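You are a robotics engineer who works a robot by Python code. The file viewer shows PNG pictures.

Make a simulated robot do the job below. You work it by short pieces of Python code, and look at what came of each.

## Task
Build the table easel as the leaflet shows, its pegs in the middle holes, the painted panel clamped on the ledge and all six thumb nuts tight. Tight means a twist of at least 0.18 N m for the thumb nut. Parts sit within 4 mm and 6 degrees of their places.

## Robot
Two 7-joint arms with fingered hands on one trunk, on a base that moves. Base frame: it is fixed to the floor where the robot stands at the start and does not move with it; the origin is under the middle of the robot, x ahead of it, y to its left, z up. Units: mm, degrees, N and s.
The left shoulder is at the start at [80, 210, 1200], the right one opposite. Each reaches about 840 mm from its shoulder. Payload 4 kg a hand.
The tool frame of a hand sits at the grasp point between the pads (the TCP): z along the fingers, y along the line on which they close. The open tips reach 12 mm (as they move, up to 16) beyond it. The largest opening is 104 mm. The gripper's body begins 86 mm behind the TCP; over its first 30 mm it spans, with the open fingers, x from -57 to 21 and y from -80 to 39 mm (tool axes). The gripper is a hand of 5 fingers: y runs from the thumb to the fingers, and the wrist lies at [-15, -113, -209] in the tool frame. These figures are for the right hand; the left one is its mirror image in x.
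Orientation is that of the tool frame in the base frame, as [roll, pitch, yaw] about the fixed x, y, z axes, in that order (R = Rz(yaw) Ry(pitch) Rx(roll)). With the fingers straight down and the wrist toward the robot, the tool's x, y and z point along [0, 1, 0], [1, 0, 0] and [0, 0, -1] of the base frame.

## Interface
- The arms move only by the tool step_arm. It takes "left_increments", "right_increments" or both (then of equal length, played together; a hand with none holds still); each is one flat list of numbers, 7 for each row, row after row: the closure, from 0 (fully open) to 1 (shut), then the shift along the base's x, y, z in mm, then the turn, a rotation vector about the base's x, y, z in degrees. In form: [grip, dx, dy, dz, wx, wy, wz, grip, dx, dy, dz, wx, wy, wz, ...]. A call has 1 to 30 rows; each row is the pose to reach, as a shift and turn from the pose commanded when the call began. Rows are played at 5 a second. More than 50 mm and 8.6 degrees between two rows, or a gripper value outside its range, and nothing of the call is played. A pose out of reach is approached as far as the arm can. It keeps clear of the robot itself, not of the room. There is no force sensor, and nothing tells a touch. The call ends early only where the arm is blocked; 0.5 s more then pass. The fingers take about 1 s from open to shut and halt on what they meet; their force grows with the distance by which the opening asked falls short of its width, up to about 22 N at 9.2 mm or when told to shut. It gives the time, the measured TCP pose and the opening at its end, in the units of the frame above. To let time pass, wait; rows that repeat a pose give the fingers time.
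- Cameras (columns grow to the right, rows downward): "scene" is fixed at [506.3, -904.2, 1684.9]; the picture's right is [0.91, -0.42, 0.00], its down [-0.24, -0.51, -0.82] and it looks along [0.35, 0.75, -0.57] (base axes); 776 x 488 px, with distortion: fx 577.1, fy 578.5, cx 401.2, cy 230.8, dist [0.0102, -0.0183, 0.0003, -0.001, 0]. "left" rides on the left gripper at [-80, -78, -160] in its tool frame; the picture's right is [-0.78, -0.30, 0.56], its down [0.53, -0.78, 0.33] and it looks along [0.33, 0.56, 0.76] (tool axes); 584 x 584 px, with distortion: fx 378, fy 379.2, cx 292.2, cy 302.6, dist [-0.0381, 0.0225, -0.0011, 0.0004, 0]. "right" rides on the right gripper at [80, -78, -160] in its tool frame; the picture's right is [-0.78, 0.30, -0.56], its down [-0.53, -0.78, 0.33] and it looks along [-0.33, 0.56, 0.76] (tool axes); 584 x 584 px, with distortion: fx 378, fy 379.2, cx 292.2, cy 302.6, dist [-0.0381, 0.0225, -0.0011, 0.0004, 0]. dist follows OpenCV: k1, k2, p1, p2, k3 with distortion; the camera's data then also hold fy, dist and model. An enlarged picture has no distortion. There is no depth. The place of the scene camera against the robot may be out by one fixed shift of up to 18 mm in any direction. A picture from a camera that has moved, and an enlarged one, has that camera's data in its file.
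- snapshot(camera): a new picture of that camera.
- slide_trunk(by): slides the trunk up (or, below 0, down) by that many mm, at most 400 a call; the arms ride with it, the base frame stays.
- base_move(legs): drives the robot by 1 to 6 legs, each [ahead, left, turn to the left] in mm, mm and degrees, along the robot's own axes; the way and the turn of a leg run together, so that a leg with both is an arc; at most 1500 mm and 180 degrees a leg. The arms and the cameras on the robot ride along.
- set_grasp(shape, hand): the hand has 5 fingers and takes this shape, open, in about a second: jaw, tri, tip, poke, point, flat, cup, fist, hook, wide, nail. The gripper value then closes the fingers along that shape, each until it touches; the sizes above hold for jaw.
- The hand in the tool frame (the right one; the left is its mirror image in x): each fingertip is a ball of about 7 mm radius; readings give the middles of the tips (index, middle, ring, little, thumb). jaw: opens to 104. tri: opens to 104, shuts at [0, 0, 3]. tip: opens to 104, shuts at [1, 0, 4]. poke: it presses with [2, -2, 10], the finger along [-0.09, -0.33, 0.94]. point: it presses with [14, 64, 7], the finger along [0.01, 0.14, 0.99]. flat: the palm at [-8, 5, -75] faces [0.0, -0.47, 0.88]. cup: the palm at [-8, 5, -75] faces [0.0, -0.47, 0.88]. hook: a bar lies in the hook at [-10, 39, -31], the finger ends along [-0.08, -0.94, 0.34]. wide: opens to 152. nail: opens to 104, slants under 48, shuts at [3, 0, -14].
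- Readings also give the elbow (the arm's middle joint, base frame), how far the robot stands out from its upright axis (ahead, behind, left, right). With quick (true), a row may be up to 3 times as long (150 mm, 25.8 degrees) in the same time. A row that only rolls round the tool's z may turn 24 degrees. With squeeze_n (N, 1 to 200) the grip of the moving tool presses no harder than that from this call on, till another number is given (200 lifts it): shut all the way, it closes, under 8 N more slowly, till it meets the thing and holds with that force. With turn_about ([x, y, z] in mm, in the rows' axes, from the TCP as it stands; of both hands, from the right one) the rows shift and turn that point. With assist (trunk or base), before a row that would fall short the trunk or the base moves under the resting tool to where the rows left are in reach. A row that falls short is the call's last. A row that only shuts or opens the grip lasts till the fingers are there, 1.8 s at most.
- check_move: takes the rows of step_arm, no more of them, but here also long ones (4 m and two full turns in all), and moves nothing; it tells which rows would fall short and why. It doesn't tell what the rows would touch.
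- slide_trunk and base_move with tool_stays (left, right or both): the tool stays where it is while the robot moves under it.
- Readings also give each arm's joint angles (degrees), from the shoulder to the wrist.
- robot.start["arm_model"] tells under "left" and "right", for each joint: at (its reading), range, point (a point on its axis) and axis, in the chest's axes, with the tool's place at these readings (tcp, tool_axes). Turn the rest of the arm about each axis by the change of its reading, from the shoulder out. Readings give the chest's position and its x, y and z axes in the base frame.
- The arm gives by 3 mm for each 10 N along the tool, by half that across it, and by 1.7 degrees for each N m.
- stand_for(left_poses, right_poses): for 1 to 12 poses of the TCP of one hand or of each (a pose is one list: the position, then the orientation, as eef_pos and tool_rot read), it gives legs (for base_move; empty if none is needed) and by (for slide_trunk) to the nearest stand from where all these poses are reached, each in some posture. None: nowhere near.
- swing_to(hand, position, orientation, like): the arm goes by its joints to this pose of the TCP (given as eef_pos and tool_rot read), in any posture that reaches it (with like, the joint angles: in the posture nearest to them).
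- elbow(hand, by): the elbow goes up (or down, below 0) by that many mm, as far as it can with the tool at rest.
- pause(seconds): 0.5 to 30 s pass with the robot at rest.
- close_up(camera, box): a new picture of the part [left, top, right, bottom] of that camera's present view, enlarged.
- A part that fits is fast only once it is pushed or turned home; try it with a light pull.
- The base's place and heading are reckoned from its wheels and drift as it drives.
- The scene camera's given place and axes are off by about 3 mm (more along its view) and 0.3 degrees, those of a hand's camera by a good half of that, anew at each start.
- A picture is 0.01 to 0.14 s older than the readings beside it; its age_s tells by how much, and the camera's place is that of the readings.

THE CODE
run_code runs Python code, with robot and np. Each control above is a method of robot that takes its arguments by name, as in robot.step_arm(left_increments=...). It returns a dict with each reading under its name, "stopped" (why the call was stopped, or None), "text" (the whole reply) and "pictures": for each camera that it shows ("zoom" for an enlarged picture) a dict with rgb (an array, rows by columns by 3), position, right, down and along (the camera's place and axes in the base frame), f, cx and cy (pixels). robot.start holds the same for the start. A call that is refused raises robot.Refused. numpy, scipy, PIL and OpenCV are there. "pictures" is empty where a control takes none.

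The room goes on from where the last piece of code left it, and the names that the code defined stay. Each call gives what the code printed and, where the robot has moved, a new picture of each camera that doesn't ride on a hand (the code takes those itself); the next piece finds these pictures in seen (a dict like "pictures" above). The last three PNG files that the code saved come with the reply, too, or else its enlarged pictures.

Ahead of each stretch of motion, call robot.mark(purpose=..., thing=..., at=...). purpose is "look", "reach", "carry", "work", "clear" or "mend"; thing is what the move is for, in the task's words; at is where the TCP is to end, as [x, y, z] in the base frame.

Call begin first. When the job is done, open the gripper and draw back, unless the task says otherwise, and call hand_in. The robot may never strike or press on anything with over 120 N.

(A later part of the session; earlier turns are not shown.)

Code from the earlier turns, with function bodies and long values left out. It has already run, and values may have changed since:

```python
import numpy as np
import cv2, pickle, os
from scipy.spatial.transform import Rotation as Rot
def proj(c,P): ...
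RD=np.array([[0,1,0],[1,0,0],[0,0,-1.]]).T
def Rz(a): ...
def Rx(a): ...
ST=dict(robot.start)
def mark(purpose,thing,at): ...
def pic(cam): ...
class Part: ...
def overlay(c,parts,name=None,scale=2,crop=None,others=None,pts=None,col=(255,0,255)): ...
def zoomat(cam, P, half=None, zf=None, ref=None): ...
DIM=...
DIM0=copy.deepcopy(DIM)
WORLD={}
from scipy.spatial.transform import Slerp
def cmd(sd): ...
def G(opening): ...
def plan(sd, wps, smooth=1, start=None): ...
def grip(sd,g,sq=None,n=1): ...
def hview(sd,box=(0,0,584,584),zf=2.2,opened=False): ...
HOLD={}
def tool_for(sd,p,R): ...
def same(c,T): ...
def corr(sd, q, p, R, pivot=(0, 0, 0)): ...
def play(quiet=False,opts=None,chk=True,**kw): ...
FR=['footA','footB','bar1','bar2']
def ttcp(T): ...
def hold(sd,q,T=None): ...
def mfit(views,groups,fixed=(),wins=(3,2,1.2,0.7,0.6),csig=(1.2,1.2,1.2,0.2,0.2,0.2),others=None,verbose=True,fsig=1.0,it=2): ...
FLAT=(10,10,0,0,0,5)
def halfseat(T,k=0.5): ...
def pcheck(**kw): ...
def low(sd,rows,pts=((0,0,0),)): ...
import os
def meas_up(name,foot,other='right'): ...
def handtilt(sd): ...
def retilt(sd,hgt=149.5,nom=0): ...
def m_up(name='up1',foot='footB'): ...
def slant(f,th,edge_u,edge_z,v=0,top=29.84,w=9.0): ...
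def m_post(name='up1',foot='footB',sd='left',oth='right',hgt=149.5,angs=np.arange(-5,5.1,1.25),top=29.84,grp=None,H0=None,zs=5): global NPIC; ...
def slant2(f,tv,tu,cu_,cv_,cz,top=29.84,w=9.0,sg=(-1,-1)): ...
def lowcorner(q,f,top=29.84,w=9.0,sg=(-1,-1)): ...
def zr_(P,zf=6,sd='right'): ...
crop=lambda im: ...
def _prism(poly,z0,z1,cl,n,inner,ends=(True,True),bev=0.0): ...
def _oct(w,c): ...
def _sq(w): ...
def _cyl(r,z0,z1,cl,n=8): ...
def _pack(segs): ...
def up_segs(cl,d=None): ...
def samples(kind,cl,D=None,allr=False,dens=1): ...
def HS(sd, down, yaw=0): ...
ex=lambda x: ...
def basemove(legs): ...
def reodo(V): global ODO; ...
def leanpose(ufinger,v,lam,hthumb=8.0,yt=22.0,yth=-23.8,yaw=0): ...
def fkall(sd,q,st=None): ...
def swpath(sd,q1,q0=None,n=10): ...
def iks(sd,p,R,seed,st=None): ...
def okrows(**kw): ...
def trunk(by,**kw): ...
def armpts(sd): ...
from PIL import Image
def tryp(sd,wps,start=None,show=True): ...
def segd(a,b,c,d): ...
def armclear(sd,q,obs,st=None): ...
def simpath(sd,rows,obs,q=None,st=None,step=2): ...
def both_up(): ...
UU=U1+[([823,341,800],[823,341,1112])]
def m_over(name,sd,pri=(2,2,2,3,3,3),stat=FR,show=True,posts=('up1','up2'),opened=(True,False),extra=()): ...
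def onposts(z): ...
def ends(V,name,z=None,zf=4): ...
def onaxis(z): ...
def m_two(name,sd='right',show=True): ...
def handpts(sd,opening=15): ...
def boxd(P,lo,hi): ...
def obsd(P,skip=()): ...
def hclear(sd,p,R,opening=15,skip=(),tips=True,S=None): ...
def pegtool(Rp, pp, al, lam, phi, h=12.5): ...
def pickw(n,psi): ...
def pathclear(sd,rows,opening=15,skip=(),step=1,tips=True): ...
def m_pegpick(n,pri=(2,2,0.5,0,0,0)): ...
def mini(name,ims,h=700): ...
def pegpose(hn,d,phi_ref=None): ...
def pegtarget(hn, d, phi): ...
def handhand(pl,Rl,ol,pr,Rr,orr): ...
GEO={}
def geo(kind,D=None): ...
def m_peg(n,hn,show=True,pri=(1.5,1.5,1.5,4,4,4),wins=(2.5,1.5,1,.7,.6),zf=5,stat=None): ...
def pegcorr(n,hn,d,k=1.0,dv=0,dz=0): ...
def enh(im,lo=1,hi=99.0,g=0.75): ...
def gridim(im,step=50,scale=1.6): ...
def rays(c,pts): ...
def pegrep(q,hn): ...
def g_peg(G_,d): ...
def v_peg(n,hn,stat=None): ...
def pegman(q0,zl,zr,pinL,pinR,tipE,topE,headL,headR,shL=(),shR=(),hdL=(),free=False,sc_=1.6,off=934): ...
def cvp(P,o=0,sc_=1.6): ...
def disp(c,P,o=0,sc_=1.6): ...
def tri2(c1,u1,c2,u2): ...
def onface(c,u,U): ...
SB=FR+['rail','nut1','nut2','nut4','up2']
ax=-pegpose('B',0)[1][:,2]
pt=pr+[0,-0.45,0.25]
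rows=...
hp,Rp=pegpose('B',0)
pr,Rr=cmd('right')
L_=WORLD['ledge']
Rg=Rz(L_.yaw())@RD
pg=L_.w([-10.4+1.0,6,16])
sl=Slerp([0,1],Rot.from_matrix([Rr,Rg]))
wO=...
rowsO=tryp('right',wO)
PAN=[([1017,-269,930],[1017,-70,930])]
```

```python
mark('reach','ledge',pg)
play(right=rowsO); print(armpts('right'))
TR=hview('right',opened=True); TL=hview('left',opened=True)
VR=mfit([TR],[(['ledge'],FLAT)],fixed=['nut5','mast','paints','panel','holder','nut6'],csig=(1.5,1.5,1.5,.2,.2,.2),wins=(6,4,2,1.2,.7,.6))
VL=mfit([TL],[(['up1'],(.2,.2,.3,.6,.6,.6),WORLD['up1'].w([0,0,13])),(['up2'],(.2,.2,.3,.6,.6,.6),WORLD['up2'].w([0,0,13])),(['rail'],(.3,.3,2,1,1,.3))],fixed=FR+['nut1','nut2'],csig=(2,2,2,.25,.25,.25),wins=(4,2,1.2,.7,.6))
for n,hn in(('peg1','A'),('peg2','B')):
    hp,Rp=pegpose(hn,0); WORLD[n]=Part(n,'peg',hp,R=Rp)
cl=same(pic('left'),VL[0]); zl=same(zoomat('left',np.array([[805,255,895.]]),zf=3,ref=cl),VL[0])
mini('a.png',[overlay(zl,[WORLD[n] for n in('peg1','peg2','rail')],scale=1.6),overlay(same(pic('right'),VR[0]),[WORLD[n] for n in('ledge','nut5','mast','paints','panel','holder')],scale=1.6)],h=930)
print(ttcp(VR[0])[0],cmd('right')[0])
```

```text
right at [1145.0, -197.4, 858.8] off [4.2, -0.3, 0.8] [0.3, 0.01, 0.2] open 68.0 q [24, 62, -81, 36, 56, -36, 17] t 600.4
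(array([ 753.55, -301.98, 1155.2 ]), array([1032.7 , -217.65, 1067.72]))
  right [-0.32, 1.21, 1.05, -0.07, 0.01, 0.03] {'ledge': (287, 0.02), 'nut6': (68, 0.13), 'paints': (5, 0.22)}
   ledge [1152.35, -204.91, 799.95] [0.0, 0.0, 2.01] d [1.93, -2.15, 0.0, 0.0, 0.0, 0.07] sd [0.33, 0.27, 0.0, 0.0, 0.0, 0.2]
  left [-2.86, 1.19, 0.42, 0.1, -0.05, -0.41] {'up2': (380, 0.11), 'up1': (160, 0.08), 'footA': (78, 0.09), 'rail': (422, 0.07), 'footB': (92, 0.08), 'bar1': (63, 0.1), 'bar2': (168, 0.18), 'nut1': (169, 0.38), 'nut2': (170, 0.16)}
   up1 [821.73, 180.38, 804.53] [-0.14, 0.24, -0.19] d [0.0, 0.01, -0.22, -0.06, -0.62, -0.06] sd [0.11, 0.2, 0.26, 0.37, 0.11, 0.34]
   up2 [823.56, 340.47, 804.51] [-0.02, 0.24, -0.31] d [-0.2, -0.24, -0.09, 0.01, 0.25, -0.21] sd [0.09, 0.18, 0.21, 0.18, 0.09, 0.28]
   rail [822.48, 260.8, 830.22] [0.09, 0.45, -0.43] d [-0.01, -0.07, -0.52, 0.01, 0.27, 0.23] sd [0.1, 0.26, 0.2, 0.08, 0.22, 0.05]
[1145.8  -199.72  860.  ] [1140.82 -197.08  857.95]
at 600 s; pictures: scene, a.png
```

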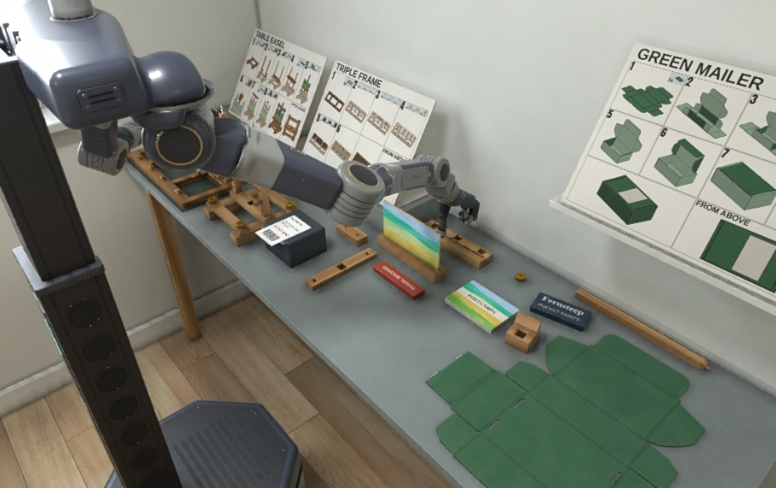

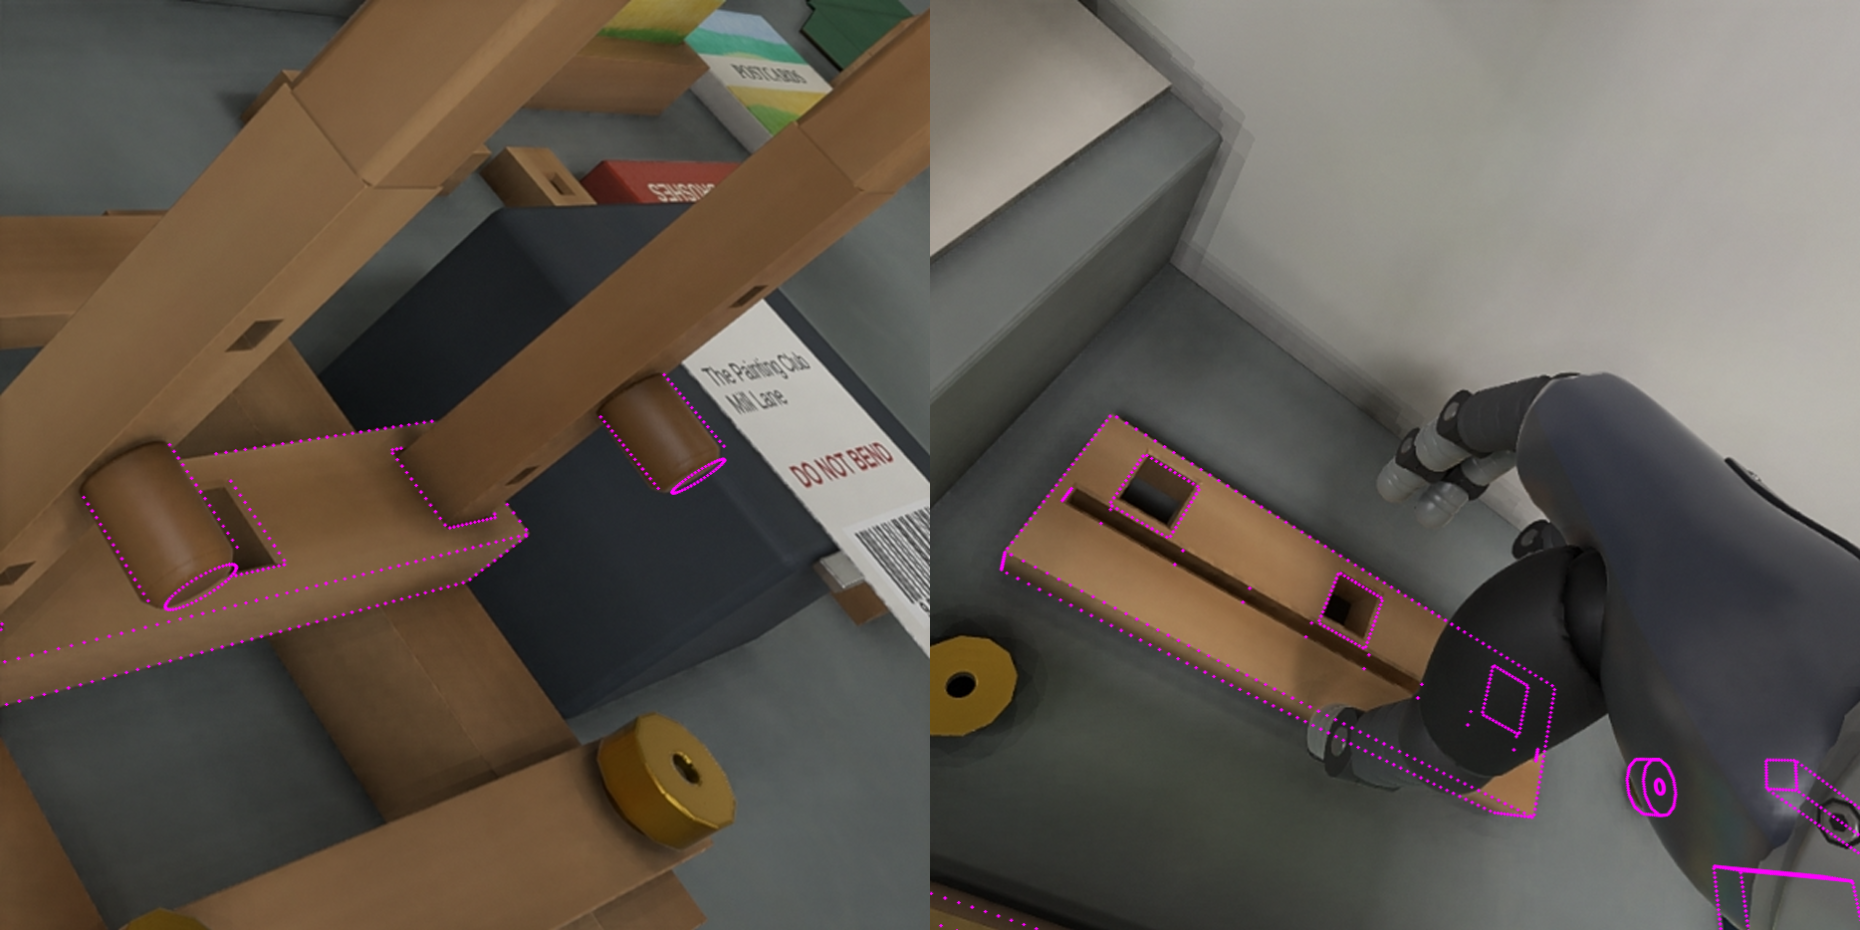

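```python
halfseat(VR[0],0.9)
L_=WORLD['ledge']; Rg=Rz(L_.yaw())@RD; pg=L_.w([-10.4+0.5,5,16])
mark('reach','ledge',pg)
play(right=plan('right',[(pg+[0,0,14],Rg,G(68),80),(pg,Rg,G(66),45)]))
grip('right',1.0,16)
TR=hview('right')
VR=mfit([TR],[(['ledge'],FLAT)],fixed=['nut6'],csig=(1.5,1.5,1.5,.2,.2,.2),wins=(4,2,1.2,.7,.6))
hold('right',WORLD['ledge'],VR[0])
pr,Rr=cmd('right')
ph,Rh=onposts(1130); pt,Rt=tool_for('right',ph,Rh); print(pt)
wC=[(pr+[0,0,40],Rr,None,100),(pr+[-12,-3,150],Rr,None,200),([1010,-185,1030],Rr,None,220),([900,-40,1120],Rt,None,220),([835,130,1165],Rt,None,220),(pt+[0,-10,12],Rt,None,160),(pt,Rt,None,60)]
rowsC=tryp('right',wC); print(min(pathclear('right',rowsC[3:],54,('ledge',)))); print(low('right',rowsC[::2],pts=((-37,106,0),(17,106,0))))
simpath('right',rowsC,UU+PAN,step=3)
```

```text
right at [1141.8, -198.2, 813.8] off [-0.4, 2.1, -2.2] [0.3, 0.11, 0.13] open 65.3 q [20, 58, -79, 26, 58, -30, 12] t 601.7
right at [1141.9, -198.6, 813.9] off [-0.4, 1.7, -2.1] [0.3, 0.01, 0.03] open 48.1 q [20, 58, -79, 26, 58, -29, 12] t 603.2
  tips [[8.9, 31.0, 3.7], [-8.6, 30.4, 3.8], [-24.8, -6.9, -59.9], [-36.2, -7.2, -66.2], [-0.5, -32.8, 3.5]]
  right [-1.43, 1.39, 0.76, -0.06, -0.09, 0.04] {'ledge': (353, 0.04), 'nut6': (97, 0.14)}
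   ledge [1152.22, -205.05, 799.95] [0.0, 0.0, 1.93] d [-0.13, -0.13, 0.0, 0.0, 0.0, -0.08] sd [0.33, 0.27, 0.0, 0.0, 0.0, 0.2]
  in hand [-4.9, 10.93, 15.07] [179.9, -0.1, 90.1] tcp [1141.1, -200.6, 815.0] cmd off [-1.2, -0.3, -0.9]
[ 813.1   265.85 1145.07]
24 every row is in reach
(47.0, 'up1')
[[[1113, -100, 810], [1111, -100, 856], [1103, -103, 932], [1045, -95, 981], [975, -75, 1020], [931, -16, 1057], [887, 45, 1095], [854, 118, 1120], [824, 194, 1140], [805, 263, 1148], [794, 323, 1144], [788, 364, 1134]], [[1167, -98, 810], [1165, -99, 856], [1157, -101, 932], [1099, -93, 981], [1029, -74, 1020], [985, -15, 1057], [941, 45, 1095], [908, 117, 1120], [878, 194, 1140], [859, 262, 1148], [848, 323, 1144], [842, 363, 1134]]]
0 [1142.0, -200.0, 825.0] q [19, 59, -79, 26, 58, -31, 11] e 0.0 elb [755.0, -278.0, 1143.0] clear 73
3 [1136.0, -202.0, 909.0] q [29, 65, -81, 46, 53, -43, 22] e 0.0 elb [746.0, -324.0, 1169.0] clear 119
6 [1074.0, -195.0, 996.0] q [43, 69, -83, 75, 49, -59, 33] e 0.0 elb [711.0, -380.0, 1191.0] clear 138
9 [981.0, -147.0, 1054.0] q [49, 71, -82, 101, 45, -76, 49] e 0.0 elb [692.0, -400.0, 1201.0] clear 187
12 [912.0, -56.0, 1110.0] q [34, 77, -77, 113, 47, -96, 69] e 0.0 elb [751.0, -354.0, 1228.0] clear 260
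15 [864.0, 55.0, 1145.0] q [9, 83, -73, 108, 50, -110, 86] e 0.0 elb [812.0, -239.0, 1260.0] clear 162
18 [830.0, 161.0, 1163.0] q [-13, 89, -74, 93, 52, -113, 94] e 0.0 elb [817.0, -124.0, 1291.0] clear 113
21 [814.0, 250.0, 1157.0] q [-30, 91, -77, 75, 49, -109, 94] e 0.0 elb [791.0, -43.0, 1299.0] clear 126
23 [813.0, 266.0, 1145.0] q [-32, 90, -78, 71, 48, -107, 94] e 0.0 elb [785.0, -31.0, 1295.0] clear 120
at 603 s; pictures: scene, 5219_zoom.png, 5220_zoom.png, 5221_zoom.png
```

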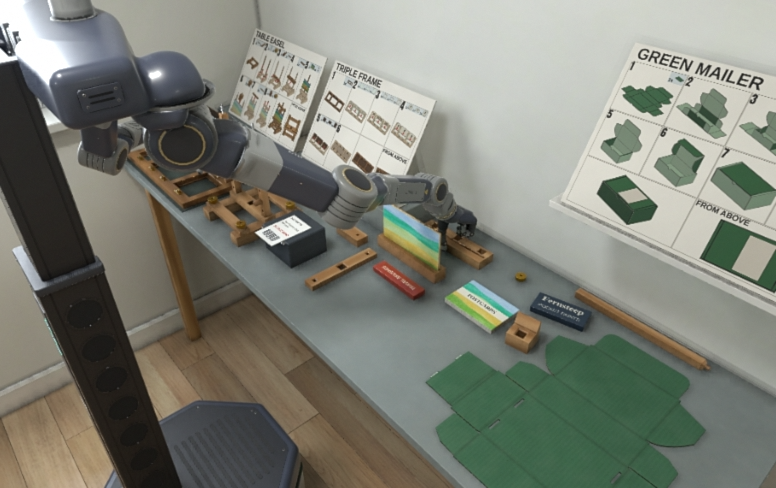

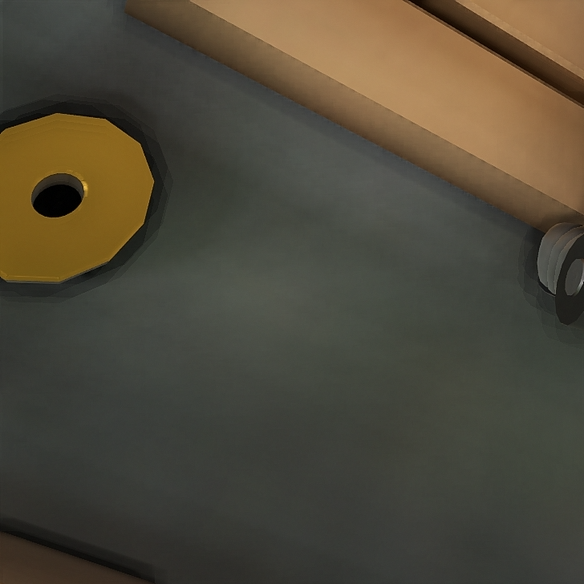

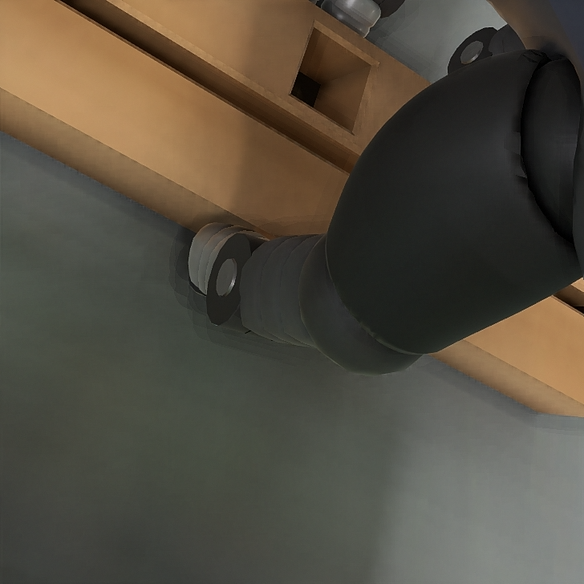

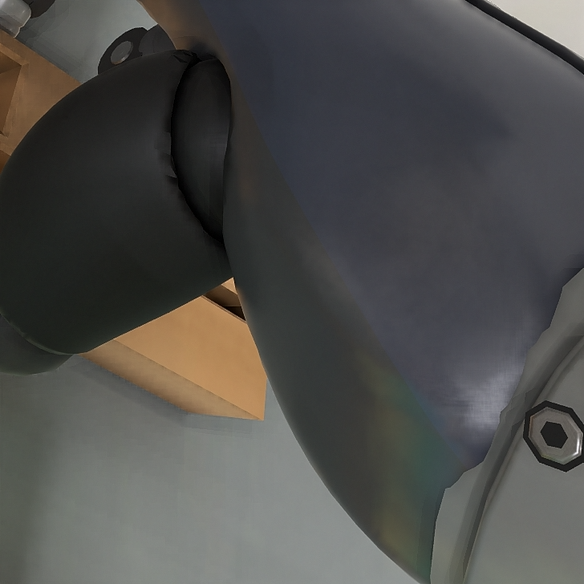

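```python
RLg=Rx(-55)@RD
wL=[([805,425,1000],Rx(-60)@RD,G(55),130,30),([812,408,1098],RLg,G(70),130,30)]
rowsL=tryp('left',wL); print(pathclear('left',rowsL,70)[-3:],handhand(*rowsL[-1][:2],70,pt,Rt,50))
mark('carry','ledge',pt)
play(right=rowsC,left=rowsL); print(ST['right_fingertips'])
V=m_over('ledge','right',stat=FR+['rail'],pri=(2,2,2,3,3,3))
```

```text
9 every row is in reach
[(52.1, 'up2'), (49.0, 'up2'), (50.0, 'up2')] 99.2
right at [811.6, 267.9, 1144.1] off [-1.5, 2.0, -1.0] [0.17, 0.05, -0.14] open 46.7 q [-32, 99, -90, 72, 62, -100, 100] t 608.9
left at [811.4, 406.4, 1094.6] off [-0.6, -1.6, -3.4] [0.1, -0.46, -0.11] open 68.3 q [88, 35, -35, 91, 90, -106, 1] t 608.9
[[8.9, 31.0, 3.7], [-9.1, 31.8, 4.0], [-25.3, -4.3, -67.1], [-36.2, -6.6, -70.7], [-0.5, -32.8, 3.5]]
  left [-2.26, -0.26, 0.7, -0.01, -0.05, -0.3] {'ledge': (239, 0.07), 'up1': (211, 0.06), 'up2': (247, 0.12), 'footB': (109, 0.06), 'bar1': (94, 0.15), 'footA': (40, 0.11), 'rail': (142, 0.11), 'bar2': (155, 0.14)}
  right [0.17, 1.48, -0.41, 0.15, -0.16, -0.08] {'ledge': (401, 0.05), 'up2': (137, 0.04), 'footA': (38, 0.22), 'footB': (89, 0.06), 'rail': (304, 0.09), 'up1': (107, 0.08), 'bar2': (71, 0.16)}
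   ledge [821.18, 262.77, 1130.31] [1.36, 0.46, -0.5] d [1.16, 0.05, 0.03, 1.28, 0.3, 0.19] sd [0.36, 0.33, 0.14, 0.08, 0.13, 0.05]
   up1 [821.72, 180.33, 804.51] [-0.25, 0.09, -0.32] d [-0.05, -0.02, -0.02, -0.11, -0.15, -0.13] sd [0.11, 0.18, 0.19, 0.14, 0.08, 0.29]
   up2 [823.53, 340.73, 804.42] [-0.08, -0.02, -0.25] d [-0.09, 0.27, -0.09, -0.05, -0.26, 0.06] sd [0.15, 0.13, 0.17, 0.08, 0.08, 0.44]
  in hand [-4.64, 10.93, 15.48] [-178.7, -0.2, 90.0] tcp [810.4, 267.5, 1145.8] cmd off [-2.8, 1.6, 0.8]
  hole vs up1 [-1.76, 0.82, 323.89] [1.62, 0.37, -0.18]
  hole vs up2 [-1.5, 1.79, 327.8] [1.44, 0.48, -0.25]
at 609 s; pictures: scene, a.png
```

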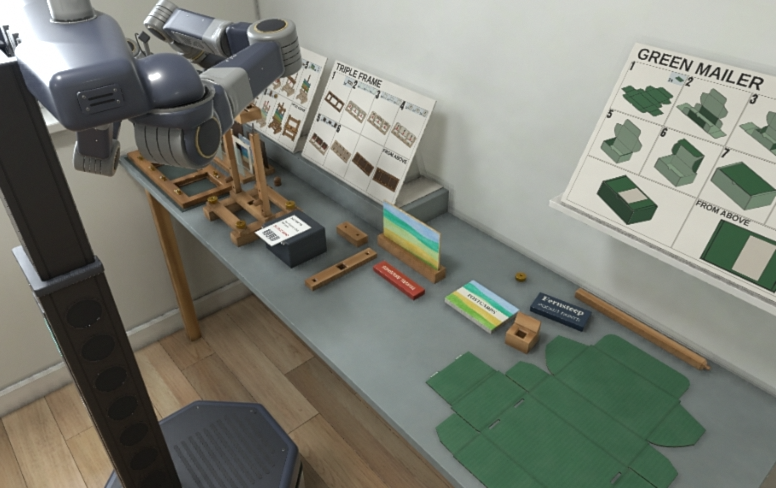

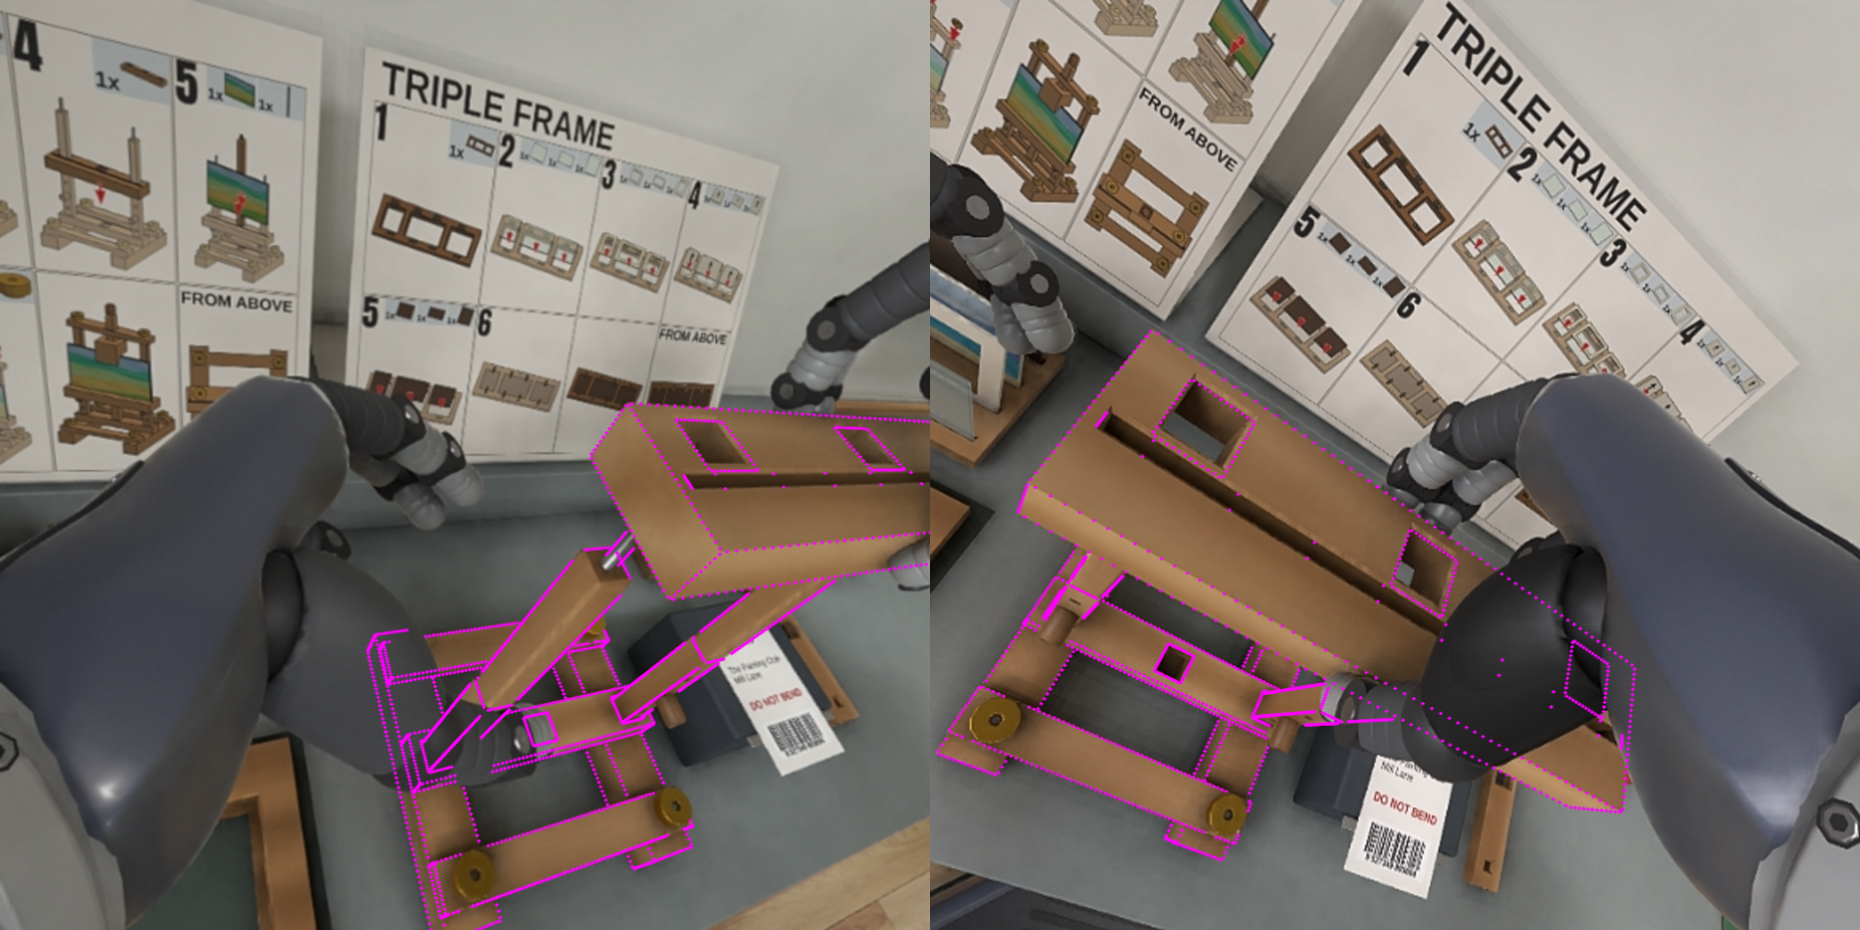

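```python
pt,Rt=corr('right',WORLD['ledge'],*onposts(1087.5))
mark('carry','ledge',pt)
p0,R0=cmd('right')
play(right=plan('right',[(np.r_[pt[:2],p0[2]-12],Rt,None,50),(pt,Rt,None,50)]))
V=m_over('ledge','right',stat=FR+['rail'],show=False); ends(V,'ledge',zf=3)
```

```text
right at [813.5, 267.2, 1100.0] off [-1.1, 2.5, -2.1] [0.23, 0.01, -0.19] open 46.7 q [-32, 95, -94, 72, 60, -98, 103] t 610.5
  left [-2.06, -0.22, 0.8, -0.0, -0.08, -0.31] {'ledge': (426, 0.06), 'up1': (143, 0.06), 'up2': (138, 0.12), 'footB': (101, 0.07), 'bar1': (48, 0.09), 'footA': (40, 0.07), 'rail': (142, 0.12), 'bar2': (155, 0.14)}
  right [0.37, 0.7, -0.43, 0.1, -0.25, -0.1] {'ledge': (397, 0.06), 'up2': (136, 0.07), 'footA': (32, 0.31), 'footB': (78, 0.08), 'rail': (337, 0.08), 'up1': (67, 0.06), 'bar2': (72, 0.14)}
   ledge [822.6, 261.29, 1086.99] [0.27, -0.07, -0.55] d [0.51, -0.19, 0.65, -0.14, 0.14, 0.1] sd [0.32, 0.28, 0.16, 0.08, 0.13, 0.04]
   up1 [821.65, 180.29, 804.5] [-0.31, 0.12, -0.4] d [-0.07, -0.03, -0.01, -0.06, 0.03, -0.08] sd [0.13, 0.18, 0.19, 0.18, 0.1, 0.33]
   up2 [823.55, 340.87, 804.42] [-0.1, -0.07, -0.49] d [0.01, 0.14, -0.0, -0.02, -0.05, -0.23] sd [0.17, 0.11, 0.19, 0.09, 0.09, 0.28]
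  in hand [-4.6, 10.91, 15.49] [-178.6, -0.3, 90.0] tcp [811.6, 266.3, 1102.3] cmd off [-2.9, 1.5, 0.2]
  hole vs up1 [-0.42, -0.76, 282.11] [0.59, -0.19, -0.15]
  hole vs up2 [0.16, 0.15, 282.96] [0.37, 0.01, -0.06]
at 611 s; pictures: scene, a.png
```

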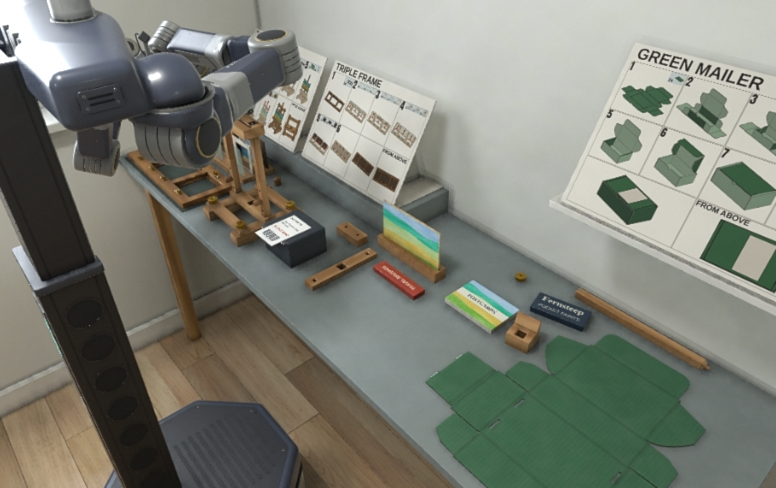

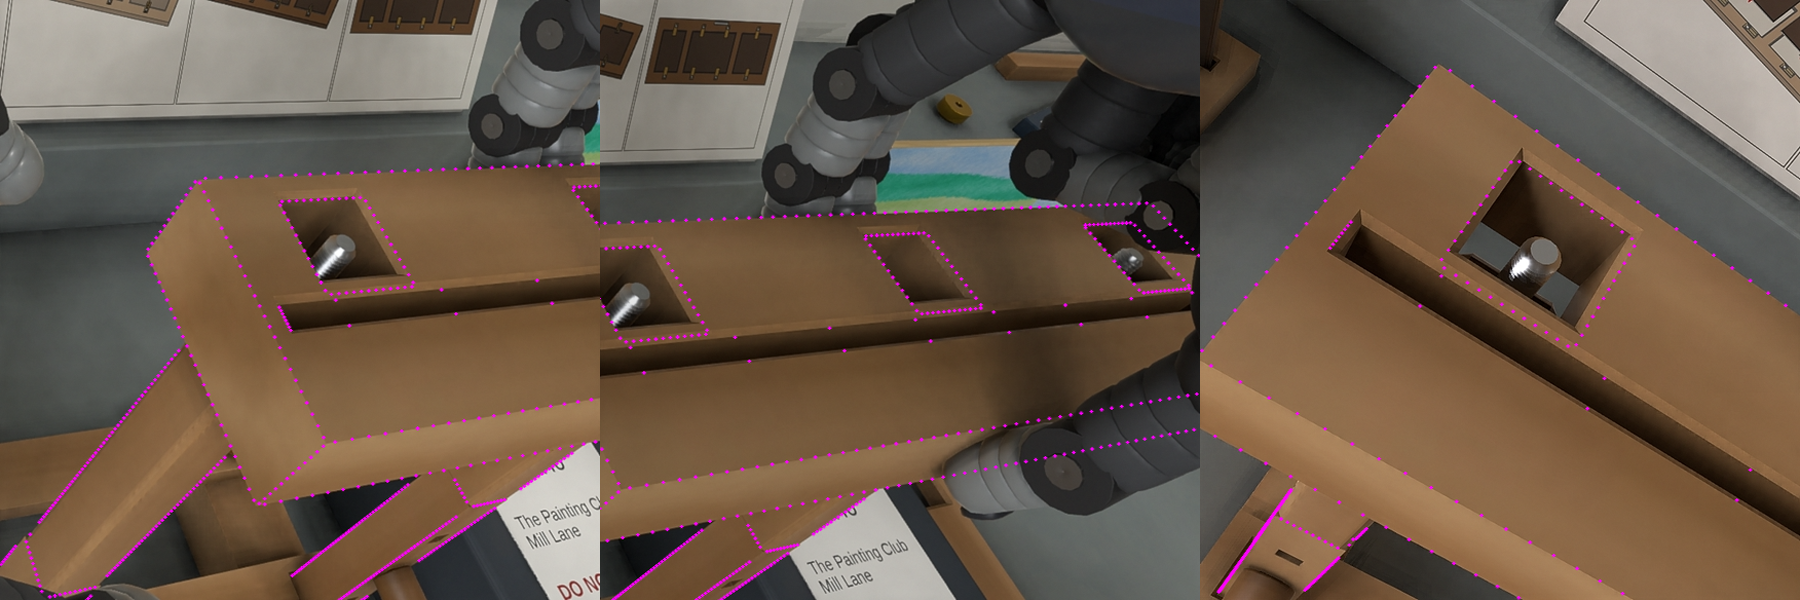

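```python
q=WORLD['ledge']; cr=same(pic('right'),V[1]); cl=same(pic('left'),V[0])
zr=same(zoomat('right',np.array([q.w([-6,84,23.8])]),zf=5,ref=cr),V[1]); zl=same(zoomat('left',np.array([q.w([-6,84,23.8])]),zf=5,ref=cl),V[0])
def topview(c,q,z,x0,x1,y0,y1,s=16):
    X,Y=np.meshgrid(np.arange(x1,x0,-1/s),np.arange(y1,y0,-1/s),indexing='ij'); P=q.w(np.c_[X.ravel(),Y.ravel(),np.full(X.size,z)]); uv=proj(c,P).astype(np.float32)
    im=enh(cv2.remap(c['rgb'],uv[:,0].reshape(X.shape),uv[:,1].reshape(X.shape),cv2.INTER_CUBIC),0.5,99.8,0.8)
    for x in range(int(np.ceil(x0/5))*5,int(x1),5): cv2.line(im,(0,int((x1-x)*s)),(12,int((x1-x)*s)),(0,255,255),1); cv2.putText(im,str(x),(14,int((x1-x)*s)+4),0,0.4,(0,255,255),1)
    for y in range(int(np.ceil(y0/5))*5,int(y1),5): cv2.line(im,(int((y1-y)*s),0),(int((y1-y)*s),12),(0,255,255),1); cv2.putText(im,str(y),(int((y1-y)*s)-8,24),0,0.4,(0,255,255),1)
    return im
Image.fromarray(np.hstack([topview(zl,q,23.8,-24,20,62,110),topview(zr,q,23.8,-24,20,62,110)])).save('a.png')
```

```text
at 611 s; pictures: a.png
```

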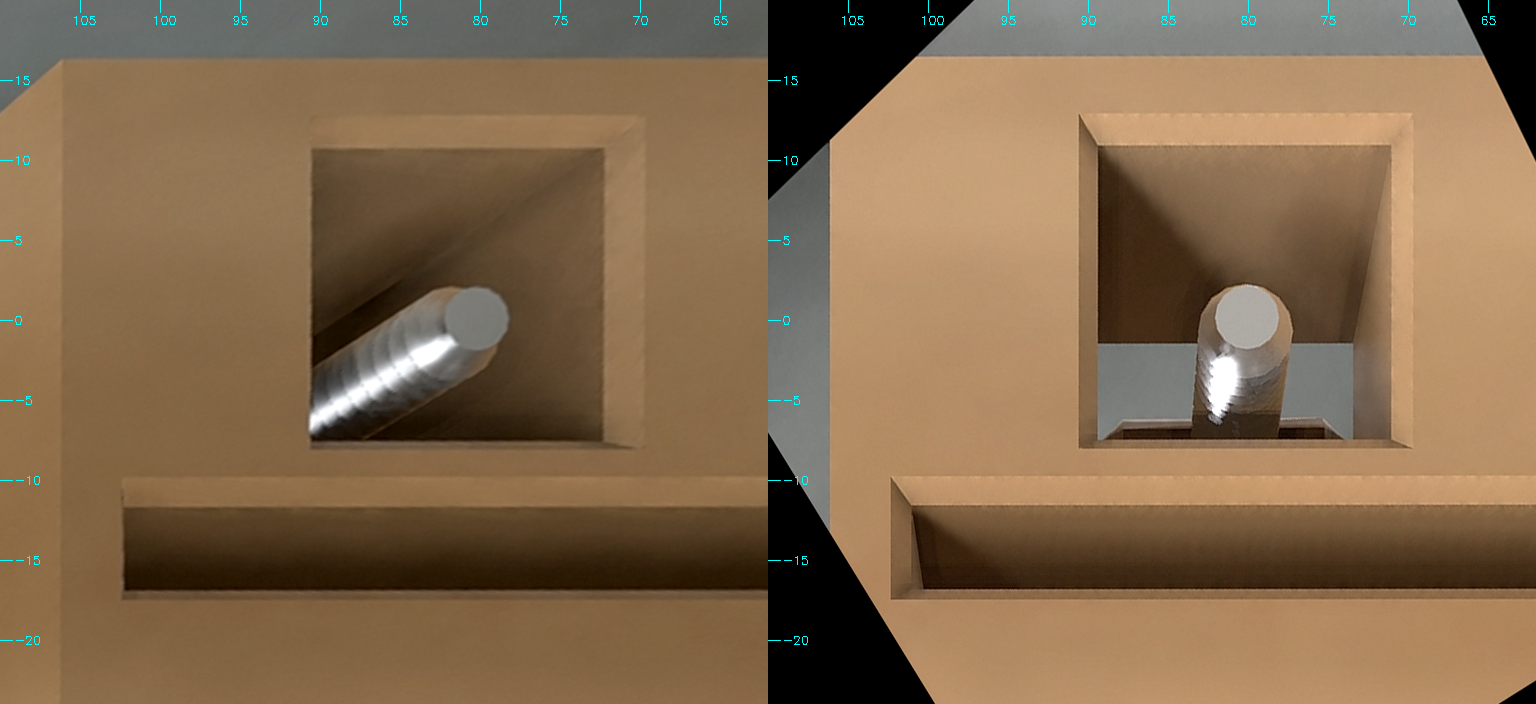

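```python
def g_ledge(G_,d):
    A=lambda *a:np.array(a,float); Z=A(0,0,1)
    G_['box'].append((A(-d['F'],-d['L']/2,0),A(d['K'],d['L']/2,d['H'])))
    for s,m in((-1,d['M']),(0,d['C']),(1,d['M'])): G_['rect'].append((A(0,s*d['S']/2,d['H']),Z,A(m/2,0,0),A(0,m/2,0),False))
    for k in(-2,-1,0,1,2): pass
    G_['rect'].append((A(-d['G'],0,d['H']),Z,A(d['GW']/2,0,0),A(0,d['GL']/2,0),False))
GEO['ledge']=g_ledge
for D_ in(DIM,DIM0): D_['ledge'].update(F=39.95,K=14.1,G=16.07,GW=7.65,GL=204.8,M=20.9,C=20.9,S=160.3)
q=WORLD['ledge']; q.p=q.w([2.45,0,0]); hold('right',q,V[1])
V=m_over('ledge','right',stat=FR+['rail'],show=False)
pt,Rt=corr('right',WORLD['ledge'],*onposts(1086))
mark('carry','ledge',pt+[0,0,-18])
rows=[(pt,Rt,1.0),(pt+[0,0,-0.7],Rt,1.0)]+[(pt+[0.5*np.cos(k*2.1),0.5*np.sin(k*2.1),-dz],Rt,1.0) for k,dz in enumerate((2,3.5,5,7))]+[(pt+[0,0,-dz],Rt,1.0) for dz in (10,14,18)]
play(right=rows); print(ST['right_fingertips'])
V=m_over('ledge','right',stat=FR+['rail'],show=False); ends(V,'ledge',zf=3)
```

```text
in hand [-4.6, 13.36, 15.5] [-178.6, -0.3, 90.0] tcp [811.6, 266.3, 1102.3] cmd off [-2.9, 1.5, 0.2]
  left [-2.15, -0.11, 0.77, 0.02, -0.07, -0.3] {'ledge': (527, 0.06), 'up1': (145, 0.06), 'up2': (136, 0.12), 'footB': (99, 0.06), 'bar1': (47, 0.11), 'footA': (40, 0.08), 'rail': (134, 0.12), 'bar2': (155, 0.14)}
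  right [0.36, 0.81, -0.42, 0.12, -0.25, -0.11] {'ledge': (498, 0.06), 'up2': (136, 0.08), 'footA': (32, 0.29), 'footB': (80, 0.08), 'rail': (338, 0.08), 'up1': (67, 0.07), 'bar2': (72, 0.15)}
   ledge [825.13, 261.3, 1087.12] [0.28, -0.11, -0.51] d [0.61, -0.19, 0.77, -0.24, 0.06, 0.13] sd [0.32, 0.28, 0.16, 0.08, 0.13, 0.04]
   up1 [821.61, 180.28, 804.51] [-0.34, 0.13, -0.48] d [-0.03, -0.01, 0.01, -0.02, 0.01, -0.08] sd [0.13, 0.18, 0.19, 0.18, 0.1, 0.33]
   up2 [823.56, 340.92, 804.41] [-0.07, -0.05, -0.56] d [0.01, 0.04, -0.01, 0.03, 0.02, -0.07] sd [0.17, 0.11, 0.19, 0.09, 0.09, 0.28]
  in hand [-4.57, 13.37, 15.35] [-178.6, -0.2, 90.0] tcp [811.7, 266.3, 1102.3] cmd off [-2.9, 1.5, 0.2]
  hole vs up1 [2.14, -0.83, 282.23] [0.61, -0.25, -0.04]
  hole vs up2 [2.54, 0.29, 283.09] [0.34, -0.06, 0.05]
right at [810.0, 265.4, 1080.8] off [-2.3, 0.4, -2.2] [0.11, -0.0, -0.34] open 46.7 q [-33, 93, -95, 72, 58, -97, 104] t 612.6
[[8.9, 31.0, 3.7], [-9.1, 31.8, 4.0], [-25.3, -4.3, -67.1], [-36.2, -6.6, -70.7], [-0.5, -32.8, 3.5]]
  left [-1.83, 0.07, 0.54, 0.04, -0.11, -0.3] {'ledge': (543, 0.07), 'up2': (144, 0.05), 'footB': (77, 0.06), 'bar1': (42, 0.08), 'up1': (74, 0.08), 'footA': (40, 0.1), 'rail': (141, 0.11), 'bar2': (154, 0.12)}
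  right [1.16, 1.11, -0.62, 0.07, -0.23, 0.01] {'ledge': (453, 0.06), 'up2': (150, 0.07), 'footA': (28, 0.32), 'footB': (67, 0.07), 'rail': (374, 0.07), 'up1': (49, 0.07), 'bar2': (114, 0.08)}
   ledge [823.09, 261.16, 1068.35] [-0.27, -0.01, -0.46] d [0.89, 0.46, 0.84, -0.2, 0.03, -0.01] sd [0.3, 0.27, 0.15, 0.08, 0.13, 0.04]
   up1 [821.68, 180.28, 804.51] [-0.44, 0.12, -0.58] d [0.06, 0.03, -0.0, -0.1, -0.01, -0.11] sd [0.14, 0.19, 0.2, 0.35, 0.14, 0.36]
   up2 [823.29, 340.98, 804.41] [-0.09, 0.09, -1.24] d [-0.24, 0.07, -0.0, -0.03, 0.15, -0.68] sd [0.15, 0.08, 0.2, 0.07, 0.08, 0.3]
  in hand [-4.57, 13.38, 15.36] [-178.5, -0.2, 90.0] tcp [809.7, 266.3, 1083.5] cmd off [-2.6, 1.2, 0.5]
  hole vs up1 [0.22, -1.36, 264.21] [0.17, -0.13, 0.12]
  hole vs up2 [0.01, -0.02, 263.57] [-0.17, -0.11, 0.78]
at 613 s; pictures: scene, a.png
```

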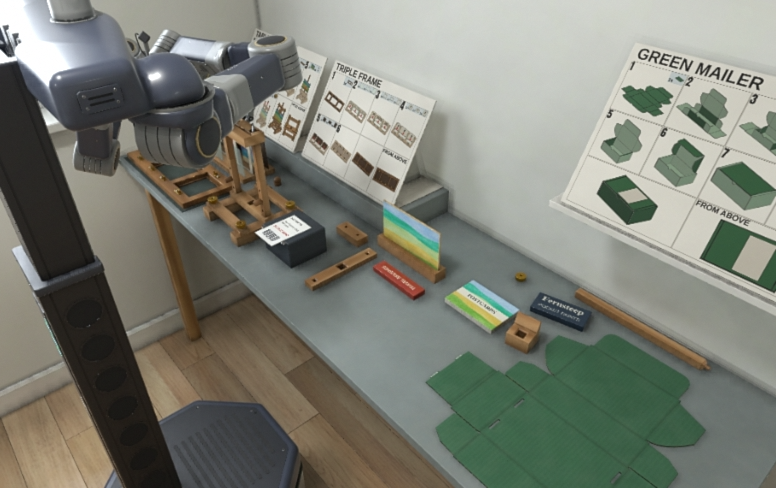

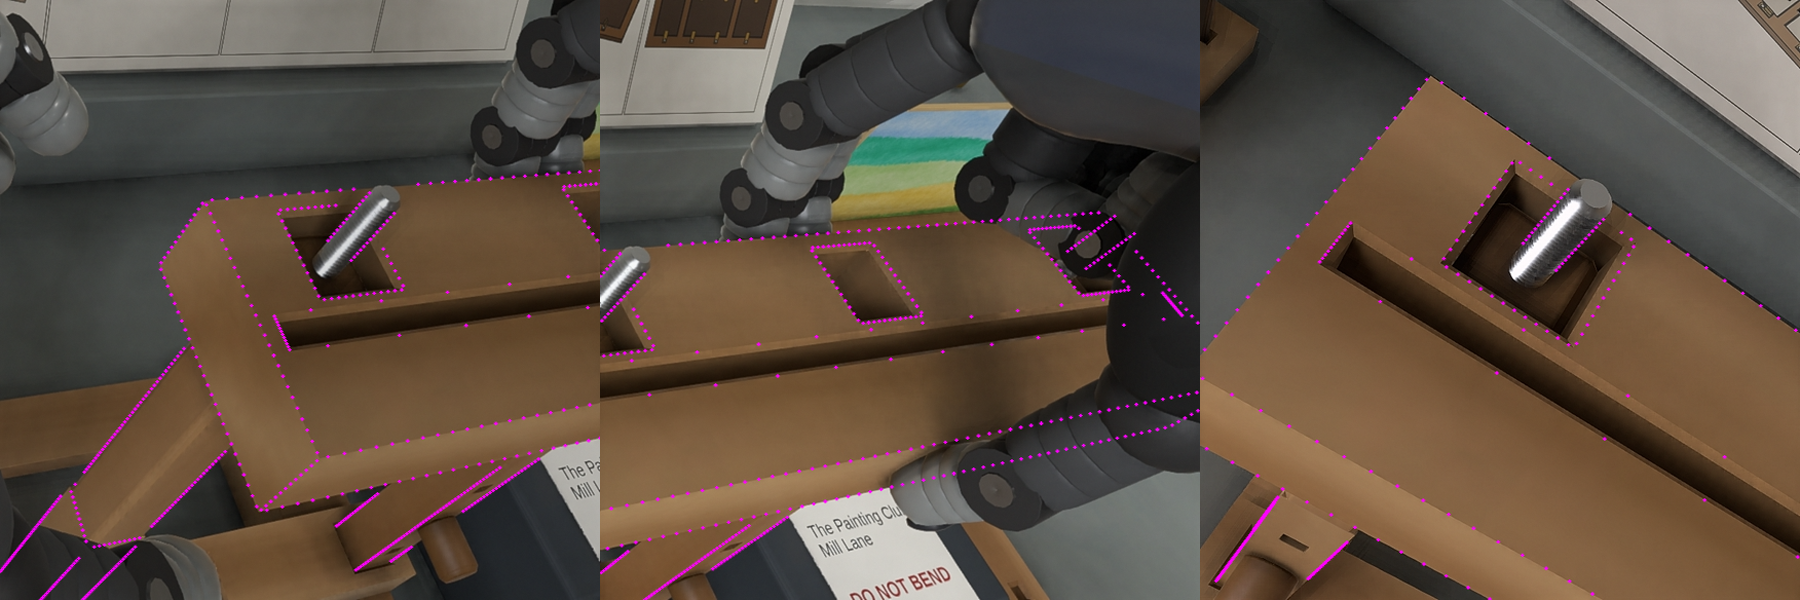

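```python
halfseat(V[0],0.9)
q=WORLD['ledge']; RLg=Rz(q.yaw())@Rx(-55)@RD
pLg=q.w([-12.9,93,12.5])-RLg[:,2]*3.5+RLg[:,1]*0.7
print(pLg,handhand(pLg,RLg,68,*cmd('right'),50))
mark('reach','ledge',pLg)
play(left=plan('left',[(pLg-RLg[:,2]*22,RLg,None,80),(pLg,RLg,G(66),55)]))
grip('left',1.0,14)
V=m_two('ledge')
```

```text
[ 811.66  357.18 1082.42] 37.3
left at [811.9, 358.7, 1083.3] off [0.2, 1.6, 0.9] [0.09, -0.58, -0.19] open 66.3 q [90, 27, -38, 100, 86, -105, 3] t 614.0
left at [811.8, 358.9, 1083.4] off [0.2, 1.7, 1.0] [0.09, -0.58, -0.19] open 48.3 q [90, 27, -38, 100, 86, -105, 3] t 615.9
  tips [[-7.9, 30.9, 4.3], [8.5, 31.3, 3.8], [24.7, -7.3, -58.2], [35.3, -6.8, -65.9], [0.5, -34.0, 2.3]]
  left [-1.47, 0.99, 1.96, 0.02, -0.04, -0.03] {'ledge': (390, 0.06), 'up1': (93, 0.04), 'up2': (69, 0.03), 'footA': (60, 0.15), 'bar2': (143, 0.08), 'footB': (44, 0.06)}
  right [0.74, 0.4, 0.21, -0.06, -0.17, 0.12] {'ledge': (437, 0.05), 'up2': (100, 0.06), 'footA': (28, 0.06), 'footB': (68, 0.08), 'up1': (48, 0.07), 'bar2': (114, 0.06)}
   ledge [822.87, 260.8, 1067.84] [0.13, 0.07, 0.27] d [0.51, 0.08, 0.01, 0.16, 0.19, 0.77] sd [0.41, 0.39, 0.31, 0.12, 0.16, 0.05]
   up1 [821.59, 180.27, 804.51] [-0.3, 0.31, -0.59] d [-0.05, -0.05, 0.0, 0.14, 0.19, -0.0] sd [0.14, 0.19, 0.2, 0.39, 0.16, 0.34]
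   up2 [823.26, 340.81, 804.41] [0.01, -0.08, -0.96] d [-0.07, -0.19, -0.0, 0.1, -0.18, 0.28] sd [0.17, 0.13, 0.2, 0.09, 0.1, 0.51]
  in hand [-4.53, 13.5, 15.48] [-178.2, -0.4, 89.1] tcp [809.3, 265.9, 1083.1] cmd off [-2.9, 0.8, 0.1]
left tcp [ 811.6  358.3 1084. ] cmd [ 811.7  357.2 1082.4] on part [-10.8  97.6  15.9]
at 616 s; pictures: scene, a.png
```

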